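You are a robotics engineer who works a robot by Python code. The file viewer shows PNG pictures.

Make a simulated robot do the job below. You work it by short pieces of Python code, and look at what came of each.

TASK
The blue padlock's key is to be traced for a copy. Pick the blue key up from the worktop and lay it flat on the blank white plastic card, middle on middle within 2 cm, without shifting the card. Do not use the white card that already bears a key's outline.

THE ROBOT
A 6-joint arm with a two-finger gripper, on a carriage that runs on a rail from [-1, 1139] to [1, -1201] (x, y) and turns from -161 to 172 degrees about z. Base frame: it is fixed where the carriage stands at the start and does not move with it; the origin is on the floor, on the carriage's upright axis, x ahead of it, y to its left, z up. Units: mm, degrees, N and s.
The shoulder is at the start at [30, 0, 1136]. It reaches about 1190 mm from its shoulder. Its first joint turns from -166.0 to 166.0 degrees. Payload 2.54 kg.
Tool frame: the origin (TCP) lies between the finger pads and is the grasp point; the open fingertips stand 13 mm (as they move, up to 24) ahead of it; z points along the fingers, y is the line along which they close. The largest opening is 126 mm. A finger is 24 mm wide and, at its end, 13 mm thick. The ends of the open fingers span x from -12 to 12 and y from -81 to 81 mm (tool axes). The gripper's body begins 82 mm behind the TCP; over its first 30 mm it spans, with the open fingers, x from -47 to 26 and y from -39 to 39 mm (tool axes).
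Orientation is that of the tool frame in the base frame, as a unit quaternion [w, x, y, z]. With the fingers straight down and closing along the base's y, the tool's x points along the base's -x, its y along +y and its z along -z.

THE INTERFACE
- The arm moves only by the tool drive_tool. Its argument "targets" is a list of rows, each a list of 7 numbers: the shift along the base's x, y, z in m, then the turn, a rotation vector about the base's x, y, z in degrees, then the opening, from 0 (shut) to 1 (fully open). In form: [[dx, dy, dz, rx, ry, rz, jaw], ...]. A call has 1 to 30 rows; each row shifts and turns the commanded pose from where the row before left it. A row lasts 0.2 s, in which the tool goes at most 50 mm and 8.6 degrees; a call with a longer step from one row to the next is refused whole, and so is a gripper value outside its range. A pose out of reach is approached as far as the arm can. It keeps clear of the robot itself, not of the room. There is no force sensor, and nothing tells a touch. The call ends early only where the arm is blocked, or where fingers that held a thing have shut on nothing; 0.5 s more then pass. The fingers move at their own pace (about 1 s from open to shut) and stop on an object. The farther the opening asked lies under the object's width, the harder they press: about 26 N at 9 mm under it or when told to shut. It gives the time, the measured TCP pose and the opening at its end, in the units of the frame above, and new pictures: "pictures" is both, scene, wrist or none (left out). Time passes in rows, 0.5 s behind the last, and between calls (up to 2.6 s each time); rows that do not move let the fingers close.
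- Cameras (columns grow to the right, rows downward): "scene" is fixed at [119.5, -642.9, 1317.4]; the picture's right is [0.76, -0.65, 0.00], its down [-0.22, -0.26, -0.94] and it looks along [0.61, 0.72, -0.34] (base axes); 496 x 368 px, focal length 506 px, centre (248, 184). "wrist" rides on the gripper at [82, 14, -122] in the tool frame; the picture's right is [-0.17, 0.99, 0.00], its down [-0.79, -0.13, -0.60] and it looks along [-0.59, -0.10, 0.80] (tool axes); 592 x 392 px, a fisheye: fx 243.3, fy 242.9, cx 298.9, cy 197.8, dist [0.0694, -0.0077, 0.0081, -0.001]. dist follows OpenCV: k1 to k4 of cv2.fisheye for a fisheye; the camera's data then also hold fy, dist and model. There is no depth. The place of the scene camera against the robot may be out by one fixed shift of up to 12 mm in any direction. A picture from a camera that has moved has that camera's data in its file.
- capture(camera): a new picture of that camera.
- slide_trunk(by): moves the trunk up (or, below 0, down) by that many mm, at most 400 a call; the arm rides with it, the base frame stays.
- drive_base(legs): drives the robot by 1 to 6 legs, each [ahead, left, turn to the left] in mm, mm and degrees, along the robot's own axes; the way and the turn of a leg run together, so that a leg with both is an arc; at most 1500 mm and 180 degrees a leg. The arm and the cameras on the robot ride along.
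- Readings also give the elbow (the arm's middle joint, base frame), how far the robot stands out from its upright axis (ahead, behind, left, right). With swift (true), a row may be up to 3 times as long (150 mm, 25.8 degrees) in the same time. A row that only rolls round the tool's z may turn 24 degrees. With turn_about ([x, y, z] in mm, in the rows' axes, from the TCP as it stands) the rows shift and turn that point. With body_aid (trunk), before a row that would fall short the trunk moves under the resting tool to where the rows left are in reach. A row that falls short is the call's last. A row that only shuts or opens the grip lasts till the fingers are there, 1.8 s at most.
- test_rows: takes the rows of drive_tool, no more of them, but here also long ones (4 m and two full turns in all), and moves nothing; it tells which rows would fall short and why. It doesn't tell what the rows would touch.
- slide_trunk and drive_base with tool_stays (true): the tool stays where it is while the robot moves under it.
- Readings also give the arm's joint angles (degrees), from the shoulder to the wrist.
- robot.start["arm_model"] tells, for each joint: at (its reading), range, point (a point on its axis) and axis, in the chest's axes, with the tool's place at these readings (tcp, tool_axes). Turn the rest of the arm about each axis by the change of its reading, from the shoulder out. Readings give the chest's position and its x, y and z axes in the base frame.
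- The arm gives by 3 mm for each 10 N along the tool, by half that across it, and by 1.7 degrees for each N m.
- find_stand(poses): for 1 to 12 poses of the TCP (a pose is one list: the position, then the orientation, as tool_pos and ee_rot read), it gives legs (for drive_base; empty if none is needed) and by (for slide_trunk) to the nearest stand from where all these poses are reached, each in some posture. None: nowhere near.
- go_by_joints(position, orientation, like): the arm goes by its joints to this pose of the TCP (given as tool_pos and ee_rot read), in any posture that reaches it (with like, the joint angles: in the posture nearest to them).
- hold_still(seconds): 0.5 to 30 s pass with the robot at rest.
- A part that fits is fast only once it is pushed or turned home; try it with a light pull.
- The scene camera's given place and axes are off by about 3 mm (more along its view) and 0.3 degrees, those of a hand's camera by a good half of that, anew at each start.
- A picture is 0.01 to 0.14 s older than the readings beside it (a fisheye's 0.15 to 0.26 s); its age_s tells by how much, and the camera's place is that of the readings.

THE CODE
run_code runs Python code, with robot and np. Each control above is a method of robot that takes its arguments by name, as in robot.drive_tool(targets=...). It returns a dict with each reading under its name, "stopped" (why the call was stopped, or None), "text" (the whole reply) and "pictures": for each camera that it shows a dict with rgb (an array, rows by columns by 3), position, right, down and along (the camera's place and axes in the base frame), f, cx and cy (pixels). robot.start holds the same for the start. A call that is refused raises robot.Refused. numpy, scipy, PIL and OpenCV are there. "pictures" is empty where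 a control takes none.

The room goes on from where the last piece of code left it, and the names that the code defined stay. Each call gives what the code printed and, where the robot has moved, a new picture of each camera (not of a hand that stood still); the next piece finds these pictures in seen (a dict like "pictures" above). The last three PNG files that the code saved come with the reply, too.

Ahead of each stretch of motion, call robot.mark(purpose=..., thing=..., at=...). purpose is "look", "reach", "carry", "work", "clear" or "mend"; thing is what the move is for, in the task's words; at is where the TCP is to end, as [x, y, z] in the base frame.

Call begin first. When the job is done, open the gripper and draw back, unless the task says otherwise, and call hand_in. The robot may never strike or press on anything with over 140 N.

Request:
begin()

```text
The code runs in /workdir/runs/start0.
time: 0.0
tool_pos: [435.7, -372.2, 1127.8]
ee_rot: [0.0, 0.0, 1.0, 0.0]
finger_gap: 124.7
joint angles: [42.6, 12.2, 0.0, 120.5, 0.0, 90.0, -42.6]
elbow: [101.7, -61.2, 1572.9]
trunk travel left (down, up): [-356.0, 134.0]
robot x, y, heading: [-0.5, 1.4, -0.0]
stands out: [489.0, 238.0, 1369.0, 1431.0]
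chest position: [-0.4, 0.1, 1137.2]
chest axes: [[1.0, 0.0, 0.0], [0.0, 1.0, 0.0], [0.0, 0.0, 1.0]]
at 0 s; pictures: scene, wrist
```

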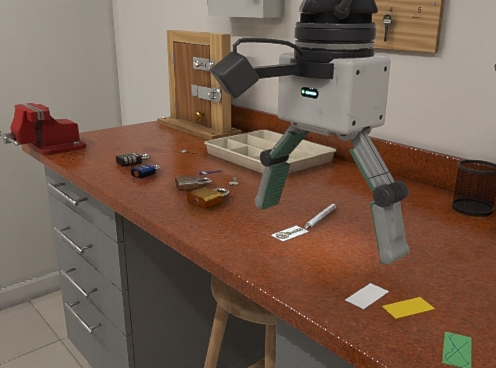

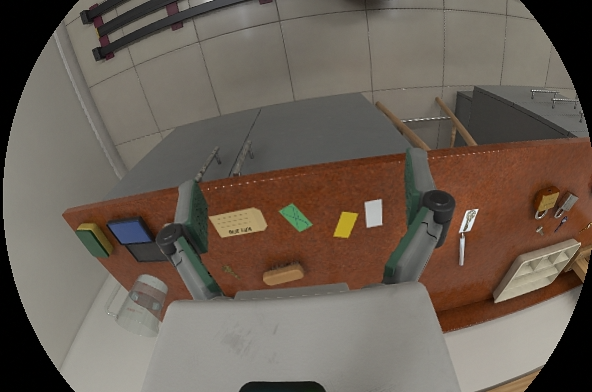

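```python
import numpy as np, cv2
from PIL import Image
st=robot.start
print({k:v for k,v in st.items() if k not in('pictures',)})
for k,p in st['pictures'].items():
    print(k,{a:b for a,b in p.items() if a!='rgb'})
def sv(p,name,box=None,s=3):
    im=Image.fromarray(p['rgb'])
    if box: im=im.crop(box)
    im=im.resize((im.width*s,im.height*s),Image.BICUBIC); im.save(name)
S0=st['pictures']['scene'];W0=st['pictures']['wrist']
sv(S0,'a.png',(100,130,350,260),5)
sv(W0,'b.png',(330,150,592,310),5)
sv(S0,'c.png',None,3)
```

```text
{'stopped': None, 'text': 'time: 0.0\ntool_pos: [435.7, -372.2, 1127.8]\nee_rot: [0.0, 0.0, 1.0, 0.0]\nfinger_gap: 124.7\njoint angles: [42.6, 12.2, 0.0, 120.5, 0.0, 90.0, -42.6]\nelbow: [101.7, -61.2, 1572.9]\ntrunk travel left (down, up): [-356.0, 134.0]\nrobot x, y, heading: [-0.5, 1.4, -0.0]\nstands out: [489.0, 238.0, 1369.0, 1431.0]\nchest position: [-0.4, 0.1, 1137.2]\nchest axes: [[1.0, 0.0, 0.0], [0.0, 1.0, 0.0], [0.0, 0.0, 1.0]]', 'time': 0.0, 'tool_pos': [435.7, -372.2, 1127.8], 'ee_rot': [0.0, 0.0, 1.0, 0.0], 'finger_gap': 124.7, 'joint angles': [42.6, 12.2, 0.0, 120.5, 0.0, 90.0, -42.6], 'elbow': [101.7, -61.2, 1572.9], 'trunk travel left (down, up)': [-356.0, 134.0], 'robot x, y, heading': [-0.5, 1.4, -0.0], 'stands out': [489.0, 238.0, 1369.0, 1431.0], 'chest position': [-0.4, 0.1, 1137.2], 'chest axes': [[1.0, 0.0, 0.0], [0.0, 1.0, 0.0], [0.0, 0.0, 1.0]], 'arm_model': {'at': [42.55, 12.22, 0.0, 120.49, 0.0, 90.0, -42.55], 'range': [[-164.0, 164.0], [-52.0, 84.0], [0.0, 0.0], [28.0, 167.0], [-164.0, 164.0], [-115.0, 115.0], [-172.0, 172.0]], 'point': [[30.0, 0.0, -178.0], [30.0, 0.0, 0.0], [50.9, -19.2, 131.1], [99.8, -64.0, 437.1], [361.8, -304.6, 227.6], [435.5, -372.2, 227.6], [435.5, -372.2, 162.6]], 'axis': [[0.0, 0.0, -1.0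], [0.0, 0.0, 0.0], [0.0, 0.0, 0.0], [0.0, 0.0, 0.0], [0.7367, -0.6763, 0.0], [0.6763, 0.7367, -0.0001], [0.0, -0.0001, -1.0]], 'slides': [False, False, False, False, False, False, False], 'tcp': [435.5, -372.2, -8.1], 'tool_axes': [[-1.0, 0.0, 0.0], [0.0, 1.0, -0.0001], [0.0, -0.0001, -1.0]]}}
scene {'position': array([ 119.5, -642.9, 1317.4]), 'right': array([ 0.76  , -0.6499,  0.    ]), 'down': array([-0.2194, -0.2566, -0.9413]), 'along': array([ 0.6117,  0.7154, -0.3376]), 'f': 505.5, 'cx': 248.0, 'cy': 184.0, 'age_s': 0.031}
wrist {'position': array([ 353.1, -357.6, 1250.2]), 'right': array([1.648e-01, 9.864e-01, 4.000e-04]), 'down': array([ 0.7915, -0.1325,  0.5967]), 'along': array([ 0.5886, -0.098 , -0.8025]), 'f': 243.3, 'cx': 298.9, 'cy': 197.8, 'fy': 242.9, 'dist': array([ 0.0694, -0.0077,  0.0081, -0.001 ]), 'model': 'fisheye', 'age_s': 0.202}
at 0 s; pictures: a.png, b.png, c.png
```

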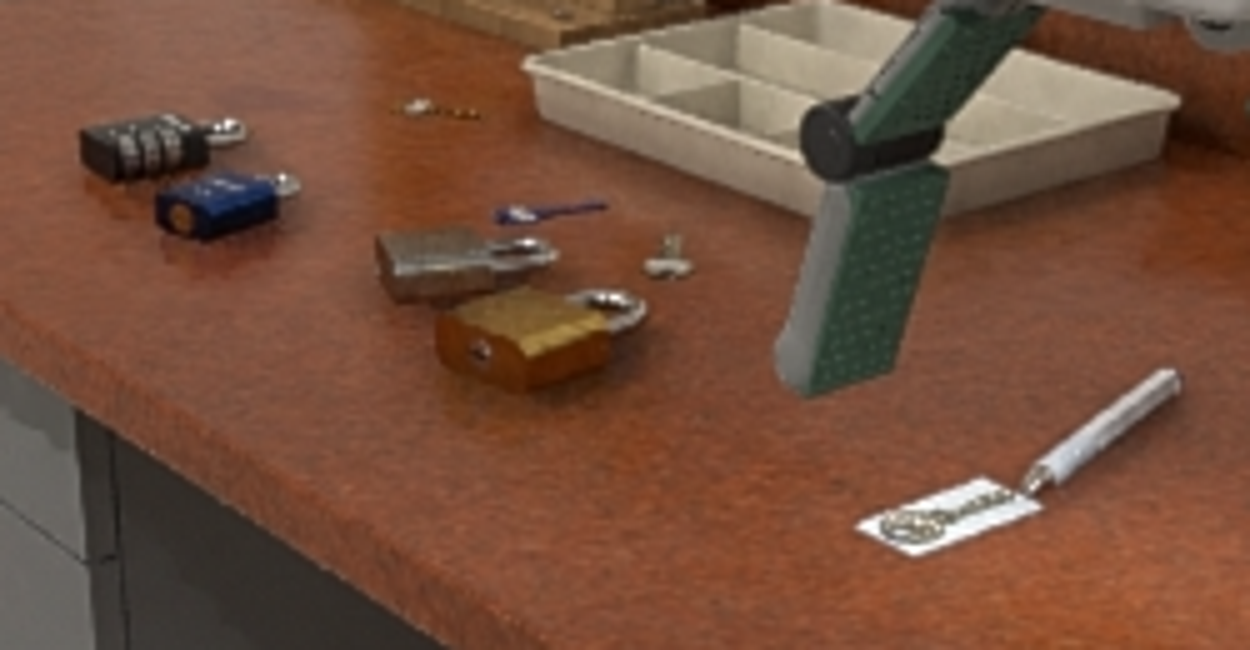

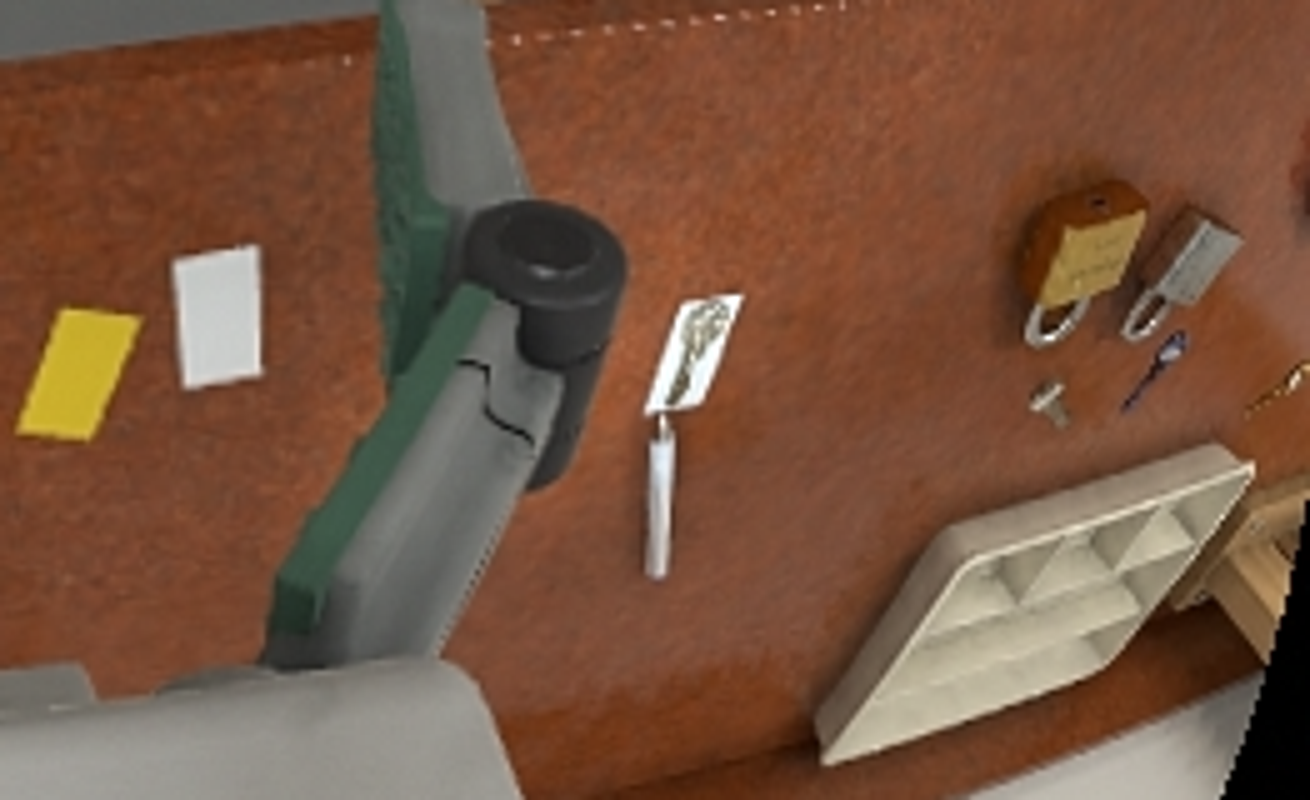

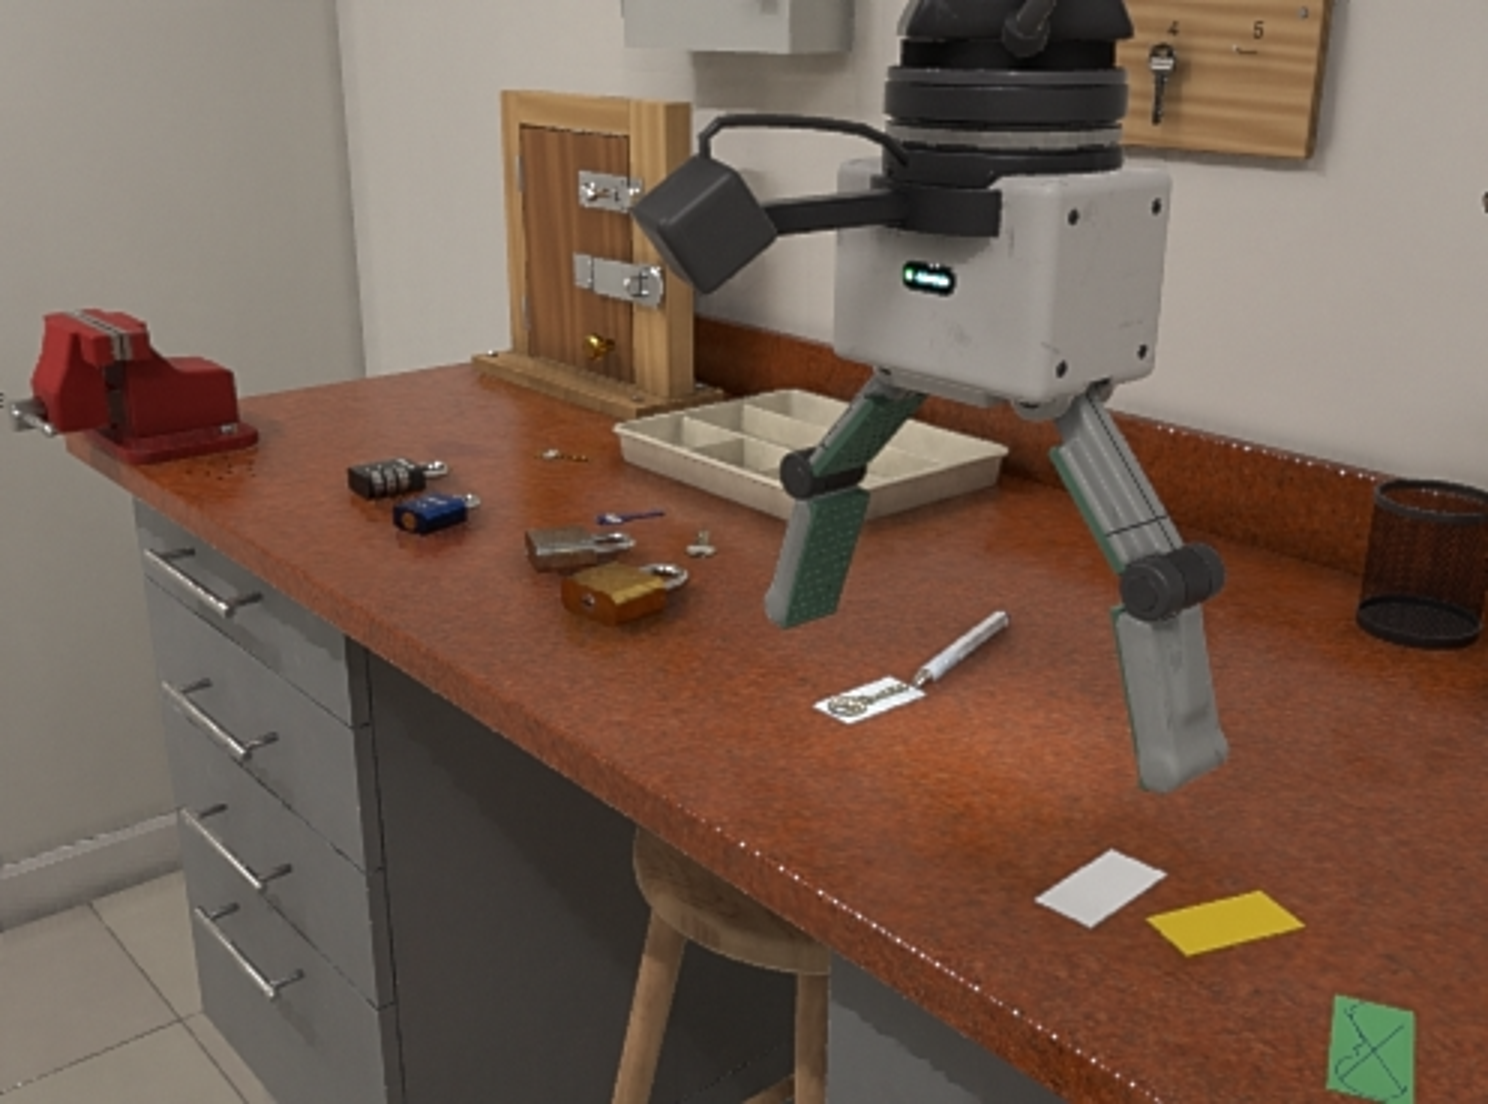

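```python
def ray(p,u,v):
    if p.get('model')=='fisheye':
        K=np.array([[p['f'],0,p['cx']],[0,p['fy'],p['cy']],[0,0,1.]])
        xd=(u-p['cx'])/p['f'];yd=(v-p['cy'])/p['fy'];td=np.hypot(xd,yd);k=p['dist'];t=td
        for _ in range(30):
            f=t*(1+k[0]*t**2+k[1]*t**4+k[2]*t**6+k[3]*t**8)-td
            t-=f/(1+3*k[0]*t**2+5*k[1]*t**4+7*k[2]*t**6+9*k[3]*t**8)
        s=np.sin(t)/max(td,1e-9)
        c=np.array([xd*s,yd*s,np.cos(t)])
    else:
        c=np.array([(u-p['cx'])/p['f'],(v-p['cy'])/p['f'],1.])
    d=c[0]*np.array(p['right'])+c[1]*np.array(p['down'])+c[2]*np.array(p['along'])
    return np.array(p['position'],float),d/np.linalg.norm(d)
def proj(p,X):
    d=np.array(X,float)-p['position'];c=np.array([d@p['right'],d@p['down'],d@p['along']])
    if p.get('model')=='fisheye':
        r=np.hypot(c[0],c[1]);t=np.arctan2(r,c[2]);k=p['dist']
        td=t*(1+k[0]*t**2+k[1]*t**4+k[2]*t**6+k[3]*t**8)
        return np.array([p['cx']+p['f']*td*c[0]/r,p['cy']+p['fy']*td*c[1]/r])
    return np.array([p['cx']+p['f']*c[0]/c[2],p['cy']+p['f']*c[1]/c[2]])
def tri(rs):
    A=np.zeros((3,3));b=np.zeros(3)
    for o,d in rs:
        M=np.eye(3)-np.outer(d,d);A+=M;b+=M@o
    X=np.linalg.solve(A,b)
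    return X,[np.linalg.norm(np.cross(X-o,d)) for o,d in rs]
def onz(p,u,v,z):
    o,d=ray(p,u,v);return o+d*(z-o[2])/d[2]
np.set_printoptions(precision=1,suppress=True)
def a_(x,y): return (100+x/5-.5,130+y/5-.5)
def b_(x,y): return (330+x/5-.5,150+y/5-.5)
def c_(x,y): return (x/3-.5,y/3-.5)
pairs={'card1':(c_(1036,900),b_(259,245)),'card2':(c_(1092,927),b_(172,260)),'card3':(c_(1167,874),b_(184,389)),'card4':(c_(1113,850),b_(262,375)),
'ocard1':(a_(855,527),b_(743,294)),'ocard2':(a_(915,557),b_(684,300)),'ocard3':(a_(1043,507),b_(644,414)),
'keybow':(a_(517,214),b_(1174,347)),'keytip':(a_(608,206),b_(1123,410)),'pen':(a_(1175,378),b_(656,576)),'skey':(a_(668,267),b_(1046,396))}
for k,(s,w) in pairs.items():
    print(k,*tri([ray(S0,*s),ray(W0,*w)]))
```

```text
card1 [ 627.4 -256.5  916.6] [np.float64(3.788906157140687), np.float64(3.7889061571406213)]
card2 [ 628.8 -288.3  916.9] [np.float64(3.843050159554359), np.float64(3.843050159554345)]
card3 [ 696.3 -282.6  914.7] [np.float64(3.9693731594676747), np.float64(3.969373159467698)]
card4 [ 694.6 -251.3  914.8] [np.float64(4.039392609224788), np.float64(4.039392609224986)]
ocard1 [677.8 -47.  928.1] [np.float64(3.016546772396896), np.float64(3.016546772396765)]
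ocard2 [678.1 -75.8 926.4] [np.float64(4.107672996417728), np.float64(4.107672996417715)]
ocard3 [747.5 -72.3 922.5] [np.float64(3.864812201194027), np.float64(3.864812201194299)]
keybow [725.4 218.7 969. ] [np.float64(0.9918010170080038), np.float64(0.9918010170080918)]
keytip [773.6 217.4 962.7] [np.float64(1.6106618580434746), np.float64(1.6106618580439689)]
pen [880.6 -22.4 921.9] [np.float64(4.062951426237686), np.float64(4.062951426237861)]
skey [757.  154.8 954.1] [np.float64(1.9442511131279423), np.float64(1.9442511131276285)]
at 0 s; pictures: none, as the robot has not moved
```

```python
for z in (890,900,910,920):
    print(z)
    for k in ('card1','card3','keybow','keytip','skey'):
        s,w=pairs[k];print('  ',k,onz(S0,*s,z),onz(W0,*w,z))
r=robot.test_rows(targets=[[0.39,0.72,-0.08,0,0,0,0.4],[0,0,-0.125,0,0,0,0.4]]);print(r['text'])
print(robot.find_stand(poses=[[830,350,925,0,0,1,0],[665,-270,925,0,0,1,0],[830,350,1050,0,0,1,0]])['text'])
```

```text
890
   card1 [ 666.4 -231.3  890. ] [ 644.9 -246.8  890. ]
   card3 [ 738.1 -260.1  890. ] [ 716.2 -275.7  890. ]
   keybow [862.4 411.8 890. ] [829.9 382.5 890. ]
   keytip [907.8 391.  890. ] [879.2 365.1 890. ]
   skey [870.7 293.4 890. ] [843.  267.7 890. ]
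900
   card1 [ 653.6 -240.9  900. ] [ 636.8 -249.9  900. ]
   card3 [ 723.6 -269.1  900. ] [ 706.1 -278.   900. ]
   keybow [845.1 387.1 900. ] [816.6 361.9 900. ]
   keytip [889.4 366.8 900. ] [864.6 345.1 900. ]
   skey [853.1 271.5 900. ] [829.4 250.4 900. ]
910
   card1 [ 640.8 -250.5  910. ] [ 628.7 -253.   910. ]
   card3 [ 709.2 -278.   910. ] [ 696.  -280.2  910. ]
   keybow [827.7 362.4 910. ] [803.4 341.4 910. ]
   keytip [871.  342.6 910. ] [850. 325. 910.]
   skey [835.6 249.6 910. ] [815.8 233.  910. ]
920
   card1 [ 628.  -260.2  920. ] [ 620.6 -256.1  920. ]
   card3 [ 694.7 -287.   920. ] [ 685.9 -282.5  920. ]
   keybow [810.3 337.8 920. ] [790.2 320.9 920. ]
   keytip [852.5 318.4 920. ] [835.4 304.9 920. ]
   skey [818.  227.7 920. ] [802.2 215.6 920. ]
every row is in reach
legs: [[-0.1, 150.9, 0.0]]
by: 0.0
at 0 s; pictures: scene, wrist
```

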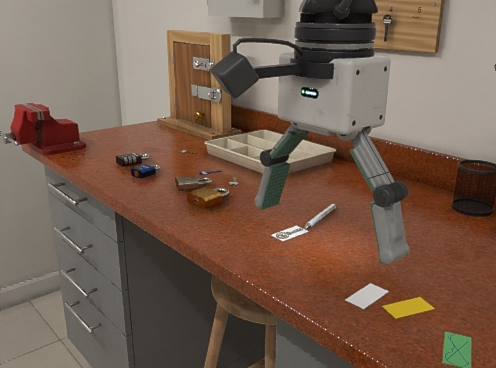

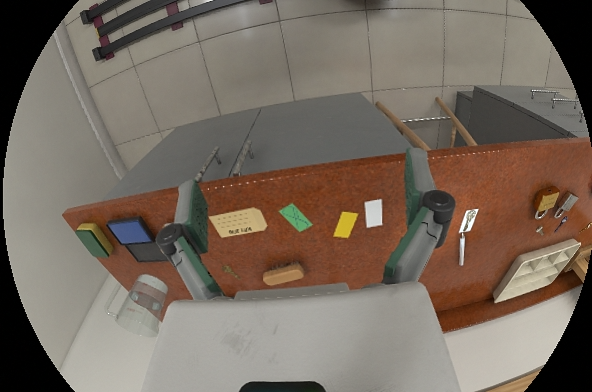

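```python
from scipy.spatial.transform import Rotation as Rot
cmd={'p':np.array(st['tool_pos'],float),'yaw':0.0,'jaw':1.0}
def prof(n,ramp=0.25):
    t=(np.arange(n)+.5)/n
    v=np.minimum(1,np.minimum(t,1-t)/ramp); v=np.sin(v*np.pi/2)
    return v/v.sum()
def move(p,yaw=None,jaw=None,n=None,pictures='both',step=38):
    p=np.array(p,float);yaw=cmd['yaw'] if yaw is None else yaw;jaw=cmd['jaw'] if jaw is None else jaw
    d=p-cmd['p'];dy=yaw-cmd['yaw']
    if n is None: n=int(max(3,np.ceil(np.linalg.norm(d)/step),np.ceil(abs(dy)/6)))
    w=prof(n);c=np.cumsum(w)
    rows=[[*(d*w[i]/1000),0,0,dy*w[i],float(np.clip(cmd['jaw']+(jaw-cmd['jaw'])*c[i],0,1))] for i in range(n)]
    rows=[[float(x) for x in r] for r in rows]
    r=robot.drive_tool(targets=rows,pictures=pictures)
    cmd.update(p=p,yaw=yaw,jaw=jaw)
    print(r['stopped'],r['tool_pos'],r['ee_rot'],r['finger_gap'],r['joint angles'])
    return r
robot.mark(purpose='reach',thing='blue key',at=[815,345,1030])
r=move([815,345,1030],yaw=-20,jaw=0.34)
W1=robot.capture(camera='wrist')['pictures']['wrist'];S1=robot.capture(camera='scene')['pictures']['scene'];R1=r
sv(W1,'a.png',None,2);sv(S1,'b.png',(100,50,350,230),5)
```

```text
None [814.3, 346.4, 1030.0] [-0.001, 0.173, 0.985, 0.003] 41.4 [-23.7, 54.6, 0.0, 108.3, 0.3, 89.8, 43.7]
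at 5 s; pictures: scene, wrist, a.png, b.png
```

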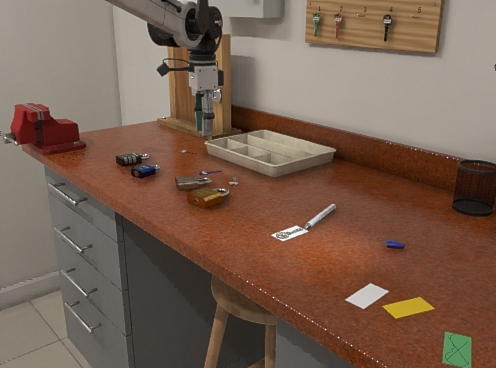

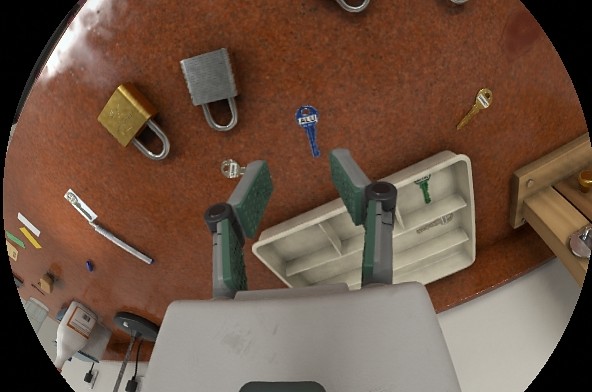

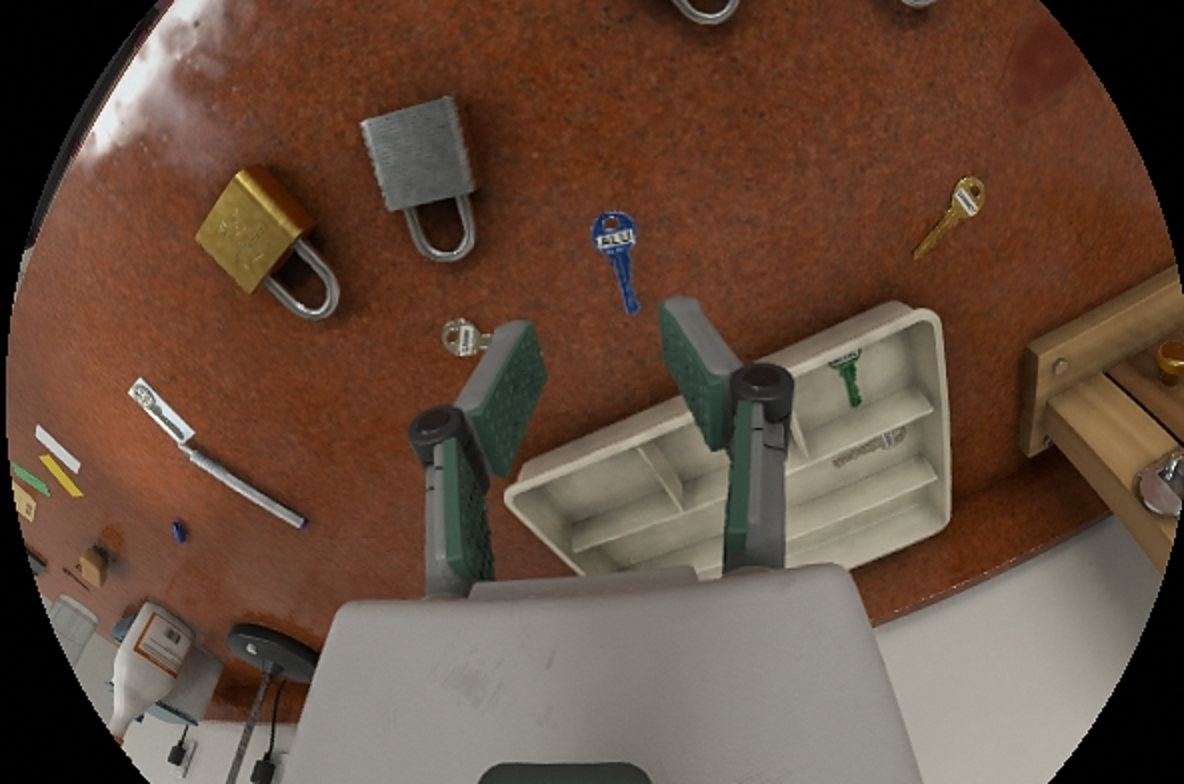

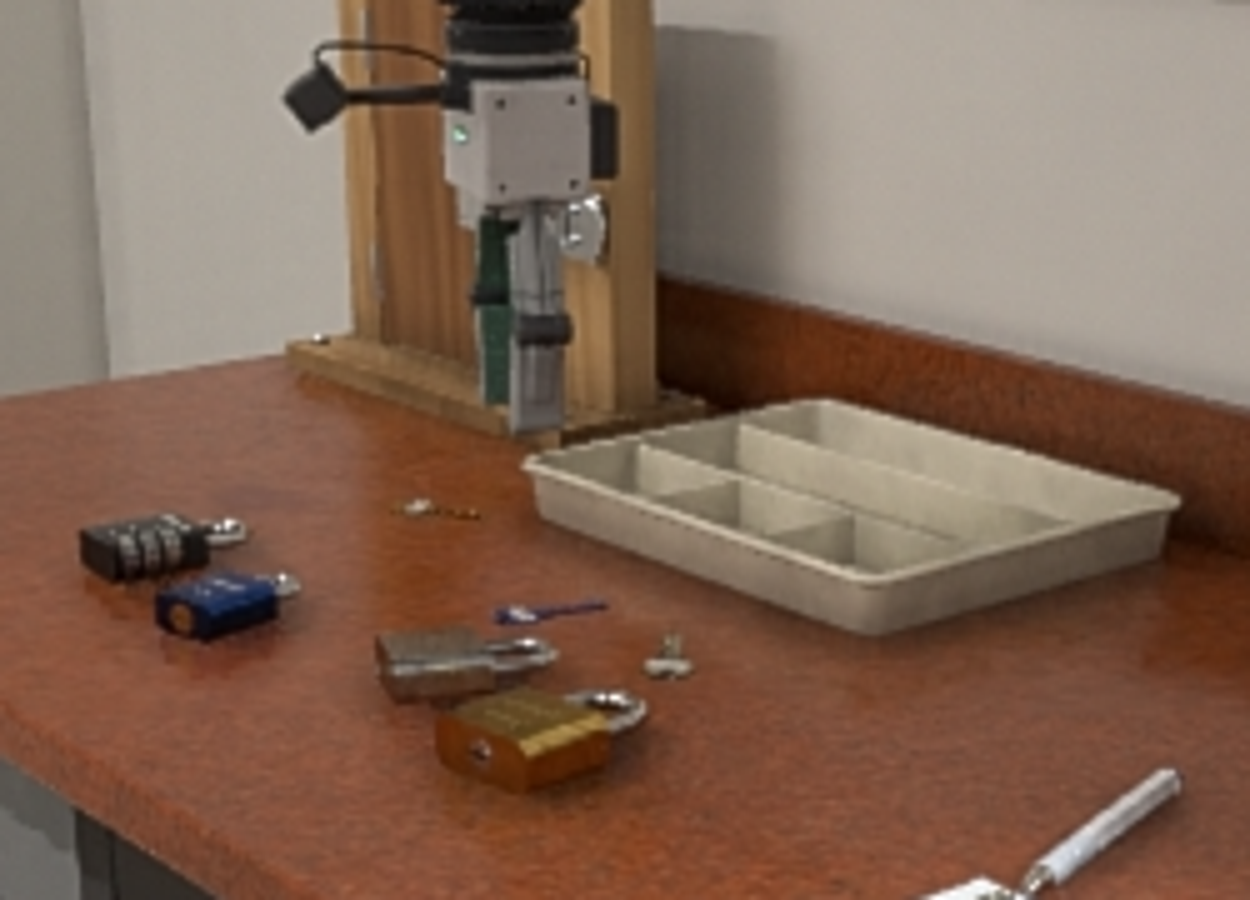

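```python
sv(W1,'a.png',(210,90,400,230),7)
def h_(x,y): return (x/2-.5,y/2-.5)
w1={'keybow':h_(614,238),'keytip':h_(634,315),'pen':h_(306,524),'skey':h_(466,338),'ocard1':h_(139,377),'ocard2':h_(128,388),'ocard3':h_(181,446),'card1':h_(39,424),'card3':h_(76,474)}
for k,w in w1.items():
    print(k,*tri([ray(W1,*w),ray(W0,*pairs[k][1])]),'| scene',*tri([ray(W1,*w),ray(S0,*pairs[k][0])]))
print({a:b for a,b in W1.items() if a!='rgb'})
```

```text
keybow [815.  355.3 903.5] [np.float64(2.383575534348626), np.float64(2.383575534348657)] | scene [817.6 353.8 913.1] [np.float64(3.4415312090122017), np.float64(3.4415312090121453)]
keytip [863.3 342.3 901.6] [np.float64(0.6958686393498421), np.float64(0.6958686393499265)] | scene [864.8 341.1 909.3] [np.float64(4.514860718258464), np.float64(4.51486071825872)]
pen [897.3  -7.4 905.7] [np.float64(1.3113450108421385), np.float64(1.3113450108423788)] | scene [899.3  -7.  910.1] [np.float64(5.7288905055684936), np.float64(5.7288905055689385)]
skey [827.3 247.8 901.5] [np.float64(0.11591024363767732), np.float64(0.1159102436377739)] | scene [829.3 248.6 909. ] [np.float64(4.96969052165009), np.float64(4.969690521650231)]
ocard1 [702.6 -19.1 900.7] [np.float64(0.24244864977024988), np.float64(0.2424486497700971)] | scene [706.5 -15.9 906. ] [np.float64(4.170546230853627), np.float64(4.17054623085379)]
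ocard2 [700.9 -49.6 898.4] [np.float64(0.7570063249942065), np.float64(0.7570063249943199)] | scene [705.4 -46.9 904.1] [np.float64(6.179670141429557), np.float64(6.179670141429759)]
ocard3 [769.2 -52.5 900.7] [np.float64(0.2620206677145914), np.float64(0.2620206677145194)] | scene [772.2 -50.5 905.7] [np.float64(4.4471340777036), np.float64(4.447134077703745)]
card1 [ 638.6 -249.4  898.1] [np.float64(0.23144188347741215), np.float64(0.2314418834774093)] | scene [ 643.  -244.9  903.2] [np.float64(4.387231750345095), np.float64(4.387231750345149)]
card3 [ 705.8 -277.9  900. ] [np.float64(0.22729699511650858), np.float64(0.22729699511637905)] | scene [ 708.9 -274.8  904.8] [np.float64(4.68654851591635), np.float64(4.686548515916117)]
{'position': array([ 742.2,  385.9, 1152.3]), 'right': array([0.5, 0.9, 0. ]), 'down': array([ 0.7, -0.4,  0.6]), 'along': array([ 0.5, -0.3, -0.8]), 'f': 243.3, 'cx': 298.9, 'cy': 197.8, 'fy': 242.9, 'dist': array([ 0.1, -0. ,  0. , -0. ]), 'model': 'fisheye', 'age_s': 0.193}
at 5 s; pictures: a.png
```

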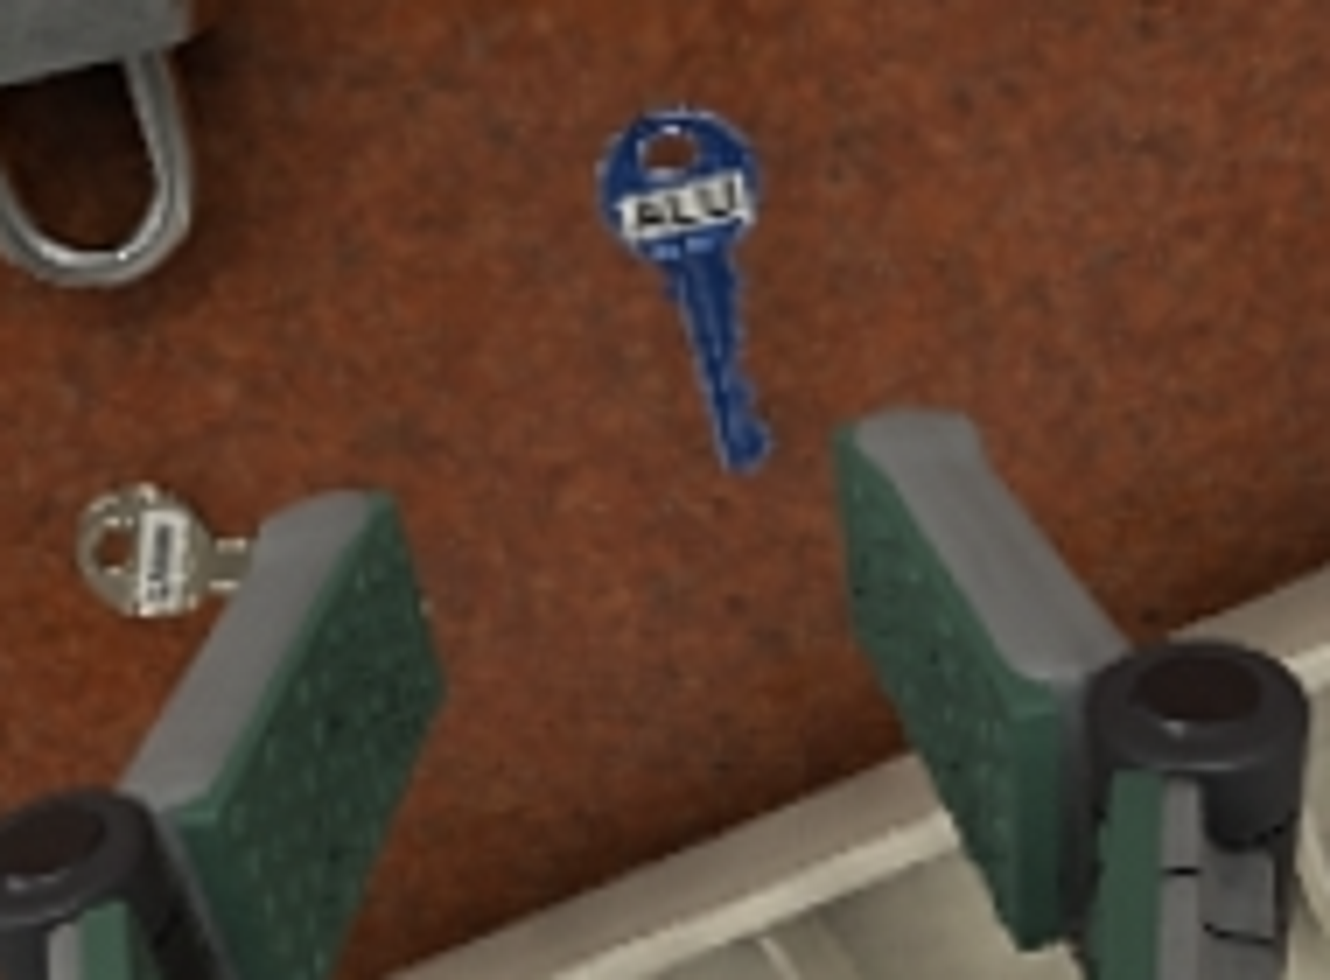

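```python
def z_(x,y): return (210+x/7-.5,90+y/7-.5)
for k,w in {'top':(668,108),'left':(599,198),'right':(764,175),'ctr':(681,187),'hole':(668,150),'tip':(746,472),'neckL':(668,280),'neckR':(738,268),'shackle':(190,200)}.items():
    print(k,onz(W1,*z_(*w),901.5))
def toolR(r):
    q=r['ee_rot'];return Rot.from_quat([q[1],q[2],q[3],q[0]]).as_matrix()
def tray(p,r,u,v):
    o,d=ray(p,u,v);R=toolR(r);return R.T@(o-np.array(r['tool_pos'])),R.T@d
for k,w,x in [('Ln',(390,492),12),('Lf',(445,690),-12),('Rn',(835,430),12),('Rf',(855,635),-12)]:
    o,d=tray(W1,R1,*z_(*w))
    y=-20.7 if k[0]=='L' else 20.7
    print(k,o+d*(x-o[0])/d[0],o+d*(y-o[1])/d[1],o+d*(24-o[2])/d[2])
print(o)
def top(p,c,z,half=60,s=8):
    n=int(2*half*s);g=(np.arange(n)-n/2+.5)/s
    Y,X=np.meshgrid(c[1]+g,c[0]+g)
    d=np.stack([X,Y,np.full_like(X,z)],-1)-p['position']
    a=d@p['right'];b=d@p['down'];cc=d@p['along']
    if p.get('model')=='fisheye':
        r=np.hypot(a,b);t=np.arctan2(r,cc);k=p['dist'];td=t*(1+k[0]*t**2+k[1]*t**4+k[2]*t**6+k[3]*t**8)
        u=p['cx']+p['f']*td*a/r;v=p['cy']+p['fy']*td*b/r
    else: u=p['cx']+p['f']*a/cc;v=p['cy']+p['f']*b/cc
    return cv2.remap(p['rgb'],u.astype('f4'),v.astype('f4'),cv2.INTER_CUBIC)
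def grid(im,c,half=60,s=8):
    im=im.copy()
    for g in range(-half,half+1,10):
        q=int((g+half)*s)
        for h in range(-half,half+1,10): cv2.circle(im,(q,int((h+half)*s)),2,(0,255,255),-1)
        cv2.putText(im,str(int(c[1]+g)),(q-14,12),0,.4,(255,255,0));cv2.putText(im,str(int(c[0]+g)),(2,q+4),0,.4,(255,255,0))
    return im
Image.fromarray(grid(top(W1,(830,350),901.5),(830,350))).save('a.png')
```

```text
top [804.1 359.8 901.5]
left [811.3 343.9 901.5]
right [820.2 367.3 901.5]
ctr [815.8 355.5 901.5]
hole [809.8 356.6 901.5]
tip [863.8 341.6 901.5]
neckL [828.1 346.5 901.5]
neckR [831.6 356.9 901.5]
shackle [779.3 290.1 901.5]
Ln [ 12.  -20.7  18.8] [ 12.  -20.7  18.9] [  9.4 -21.9  24. ]
Lf [-12.  -21.1  20.6] [-11.  -20.7  19. ] [-14.3 -21.9  24. ]
Rn [12.  20.9 17.7] [13.6 20.7 14.6] [ 8.9 21.2 24. ]
Rf [-12.   20.7  20.1] [-11.8  20.7  19.9] [-14.6  20.9  24. ]
[  81.6   13.2 -122. ]
at 5 s; pictures: a.png
```

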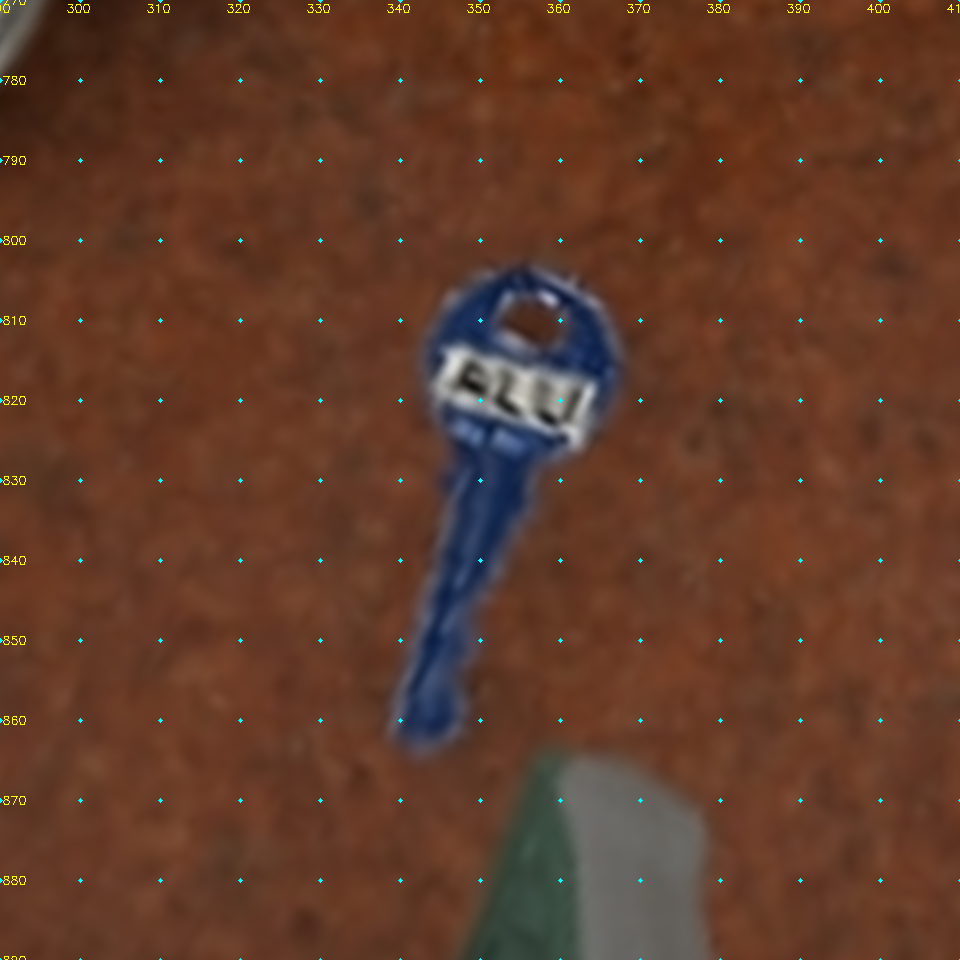

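```python
sv(W0,'a.png',(150,165,250,305),8);sv(W0,'b.png',(375,140,475,290),8);sv(S0,'c.png',(240,100,430,280),6)
```

```text
at 5 s; pictures: a.png, b.png, c.png
```

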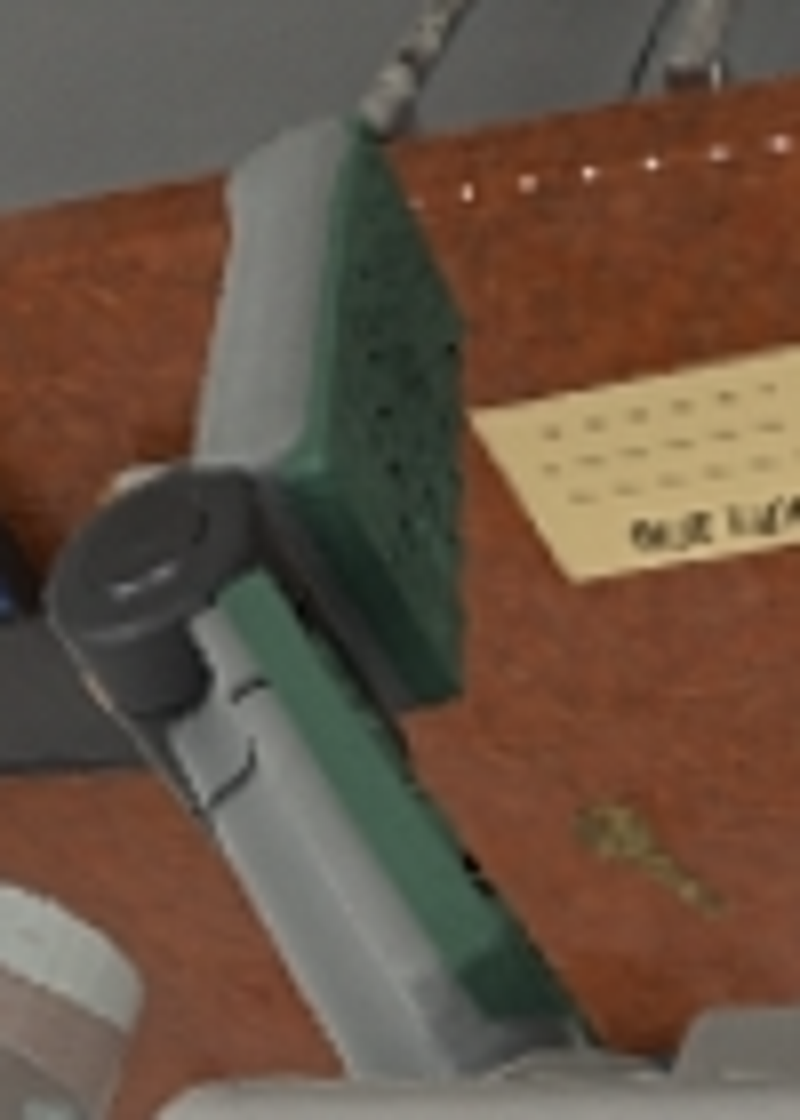

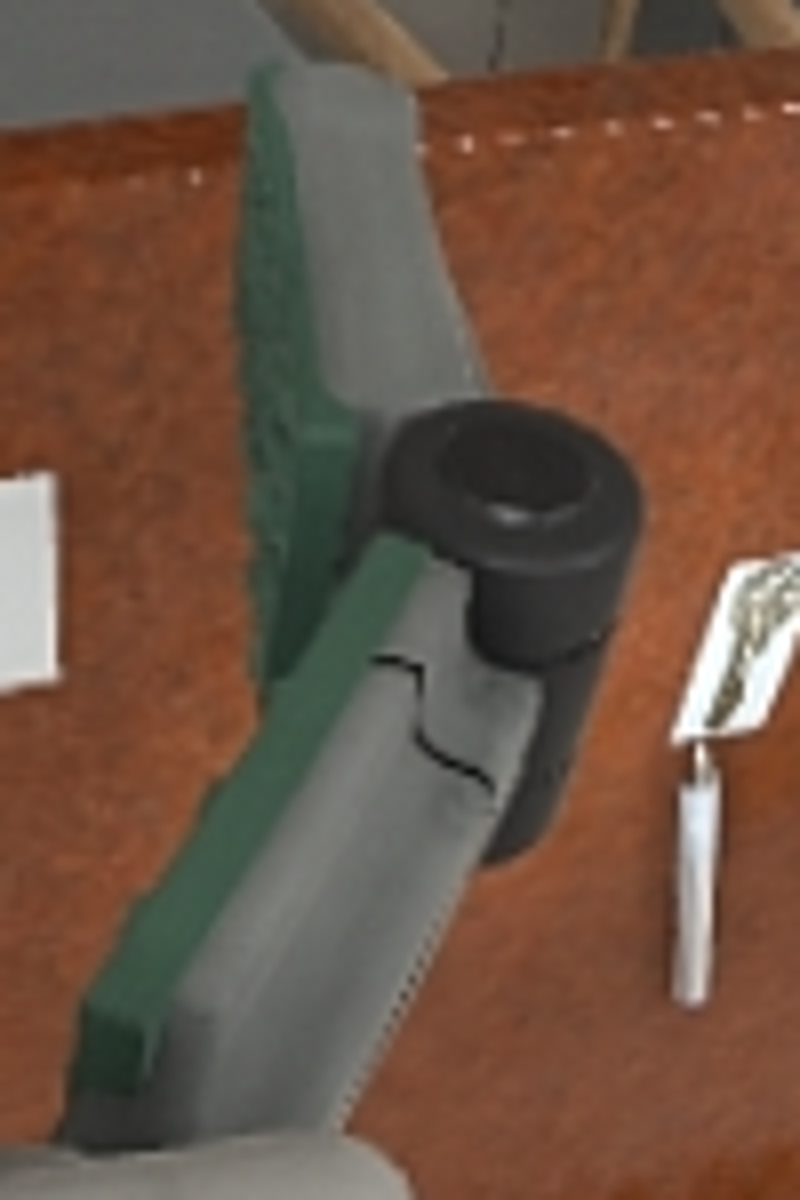

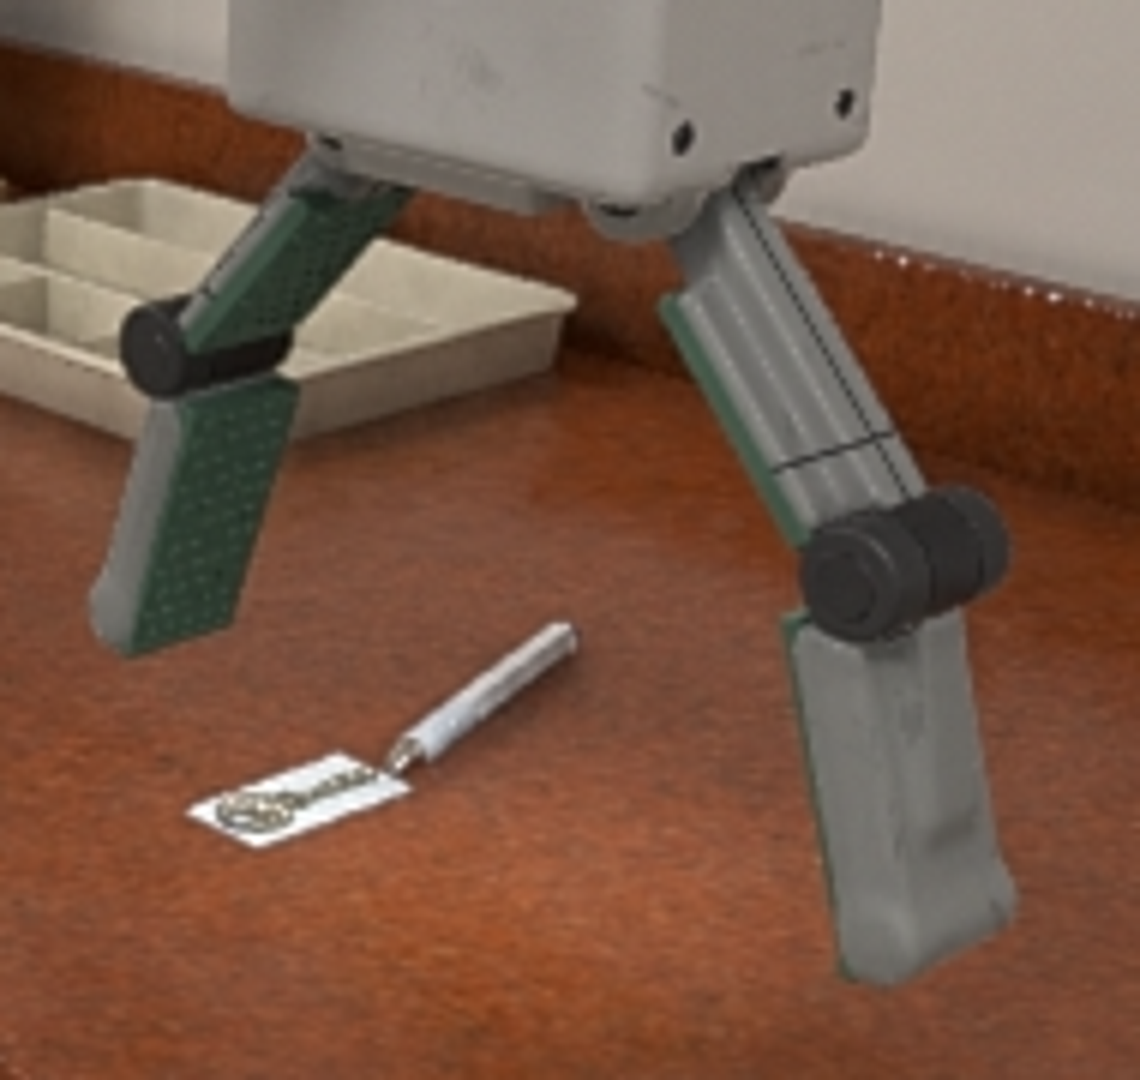

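```python
def la(x,y): return (150+x/8-.5,165+y/8-.5)
def rb(x,y): return (375+x/8-.5,140+y/8-.5)
def sc(x,y): return (240+x/6-.5,100+y/6-.5)
for hw in (12,11):
  print('hw',hw)
  for k,p,rr,w,sx in [('o Ln',W0,st,la(372,122),1),('o Lf',W0,st,la(466,320),-1),('o Lun',W0,st,la(320,478),1),('o Luf',W0,st,la(464,695),-1),('o Rn',W0,st,rb(250,68),1),('o Rf',W0,st,rb(232,300),-1),('o Run',W0,st,rb(300,436),1),
    ('Ln',W1,R1,z_(390,492),1),('Lf',W1,R1,z_(445,690),-1),('Lun',W1,R1,z_(220,818),1),('Rn',W1,R1,z_(835,430),1),('Rf',W1,R1,z_(855,635),-1),('Run',W1,R1,z_(1012,715),1),('Ruf',W1,R1,z_(1025,950),-1)]:
    o,d=tray(p,rr,*w);print(k,o+d*(sx*hw-o[0])/d[0])
for k,p,rr,w in [('oL',W0,st,la(150,540)),('oR',W0,st,rb(513,462)),('L',W1,R1,z_(45,845)),('R',W1,R1,z_(1195,690))]:
    o,d=tray(p,rr,*w);print('hinge',k,o+d*(15-o[0])/d[0])
for k,w,x in [('Rn',sc(133,659),12),('Rf',sc(233,628),-12),('Run',sc(190,402),12),('Ruf',sc(300,382),-12),('Ln',sc(840,975),12),('Lun',sc(782,620),12),('hR',sc(150,350),15),('hL',sc(840,582),15)]:
    o,d=tray(S0,st,*w);print('scene',k,o+d*(x-o[0])/d[0])
```

```text
hw 12
o Ln [ 12.  -67.4   9.8]
o Lf [-12.  -69.4  13.4]
o Lun [ 12.  -53.9 -36.3]
o Luf [-12.  -54.8 -33.6]
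o Rn [12.  70.9 11.3]
o Rf [-12.   72.3  14.5]
o Run [ 12.   56.6 -35.1]
Ln [ 12.  -20.7  18.8]
Lf [-12.  -21.1  20.6]
Lun [ 12.  -27.9 -28.3]
Rn [12.  20.9 17.7]
Rf [-12.   20.7  20.1]
Run [ 12.   28.2 -28.8]
Ruf [-12.   28.9 -27.1]
hw 11
o Ln [ 11.  -68.5  11.7]
o Lf [-11.  -68.5  12. ]
o Lun [ 11.  -54.9 -35. ]
o Luf [-11.  -54.1 -34.5]
o Rn [11.  71.7 13.2]
o Rf [-11.   71.7  13. ]
o Run [ 11.   57.2 -33.9]
Ln [ 11.  -21.2  20.8]
Lf [-11.  -20.7  19. ]
Lun [ 11.  -28.5 -26.9]
Rn [11.  21.  19.7]
Rf [-11.   20.6  18.6]
Run [ 11.   28.5 -27.4]
Ruf [-11.   28.8 -28.1]
hinge oL [ 15.  -62.  -44.1]
hinge oR [ 15.   65.9 -43.7]
hinge L [ 15.  -39.3 -32.7]
hinge R [ 15.   39.9 -32.8]
scene Rn [12.  64.7 -1.2]
scene Rf [-12.   66.4   0.2]
scene Run [ 12.   52.3 -47.8]
scene Ruf [-12.   52.4 -46. ]
scene Ln [ 12.  -71.9  -0.2]
scene Lun [ 12.  -58.3 -45.5]
scene hR [ 15.   58.2 -55.3]
scene hL [ 15.  -68.4 -54.4]
at 5 s; pictures: none, as the robot has not moved
```

```python
robot.mark(purpose='reach',thing='blue key',at=[816,355,921])
r=move([816.8,354,940],yaw=-15,jaw=0.285,n=7)
W2=robot.capture(camera='wrist')['pictures']['wrist'];S2=robot.capture(camera='scene')['pictures']['scene'];R2=r
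sv(W2,'a.png',(220,110,390,240),7);sv(S2,'b.png',(170,130,260,200),12)
Image.fromarray(grid(top(W2,(830,350),901.5),(830,350))).save('c.png')
```

```text
None [816.8, 353.7, 939.6] [-0.001, 0.13, 0.991, -0.001] 35.2 [-24.2, 60.8, 0.0, 115.6, 0.1, 90.1, 39.3]
at 7 s; pictures: scene, wrist, a.png, b.png, c.png
```

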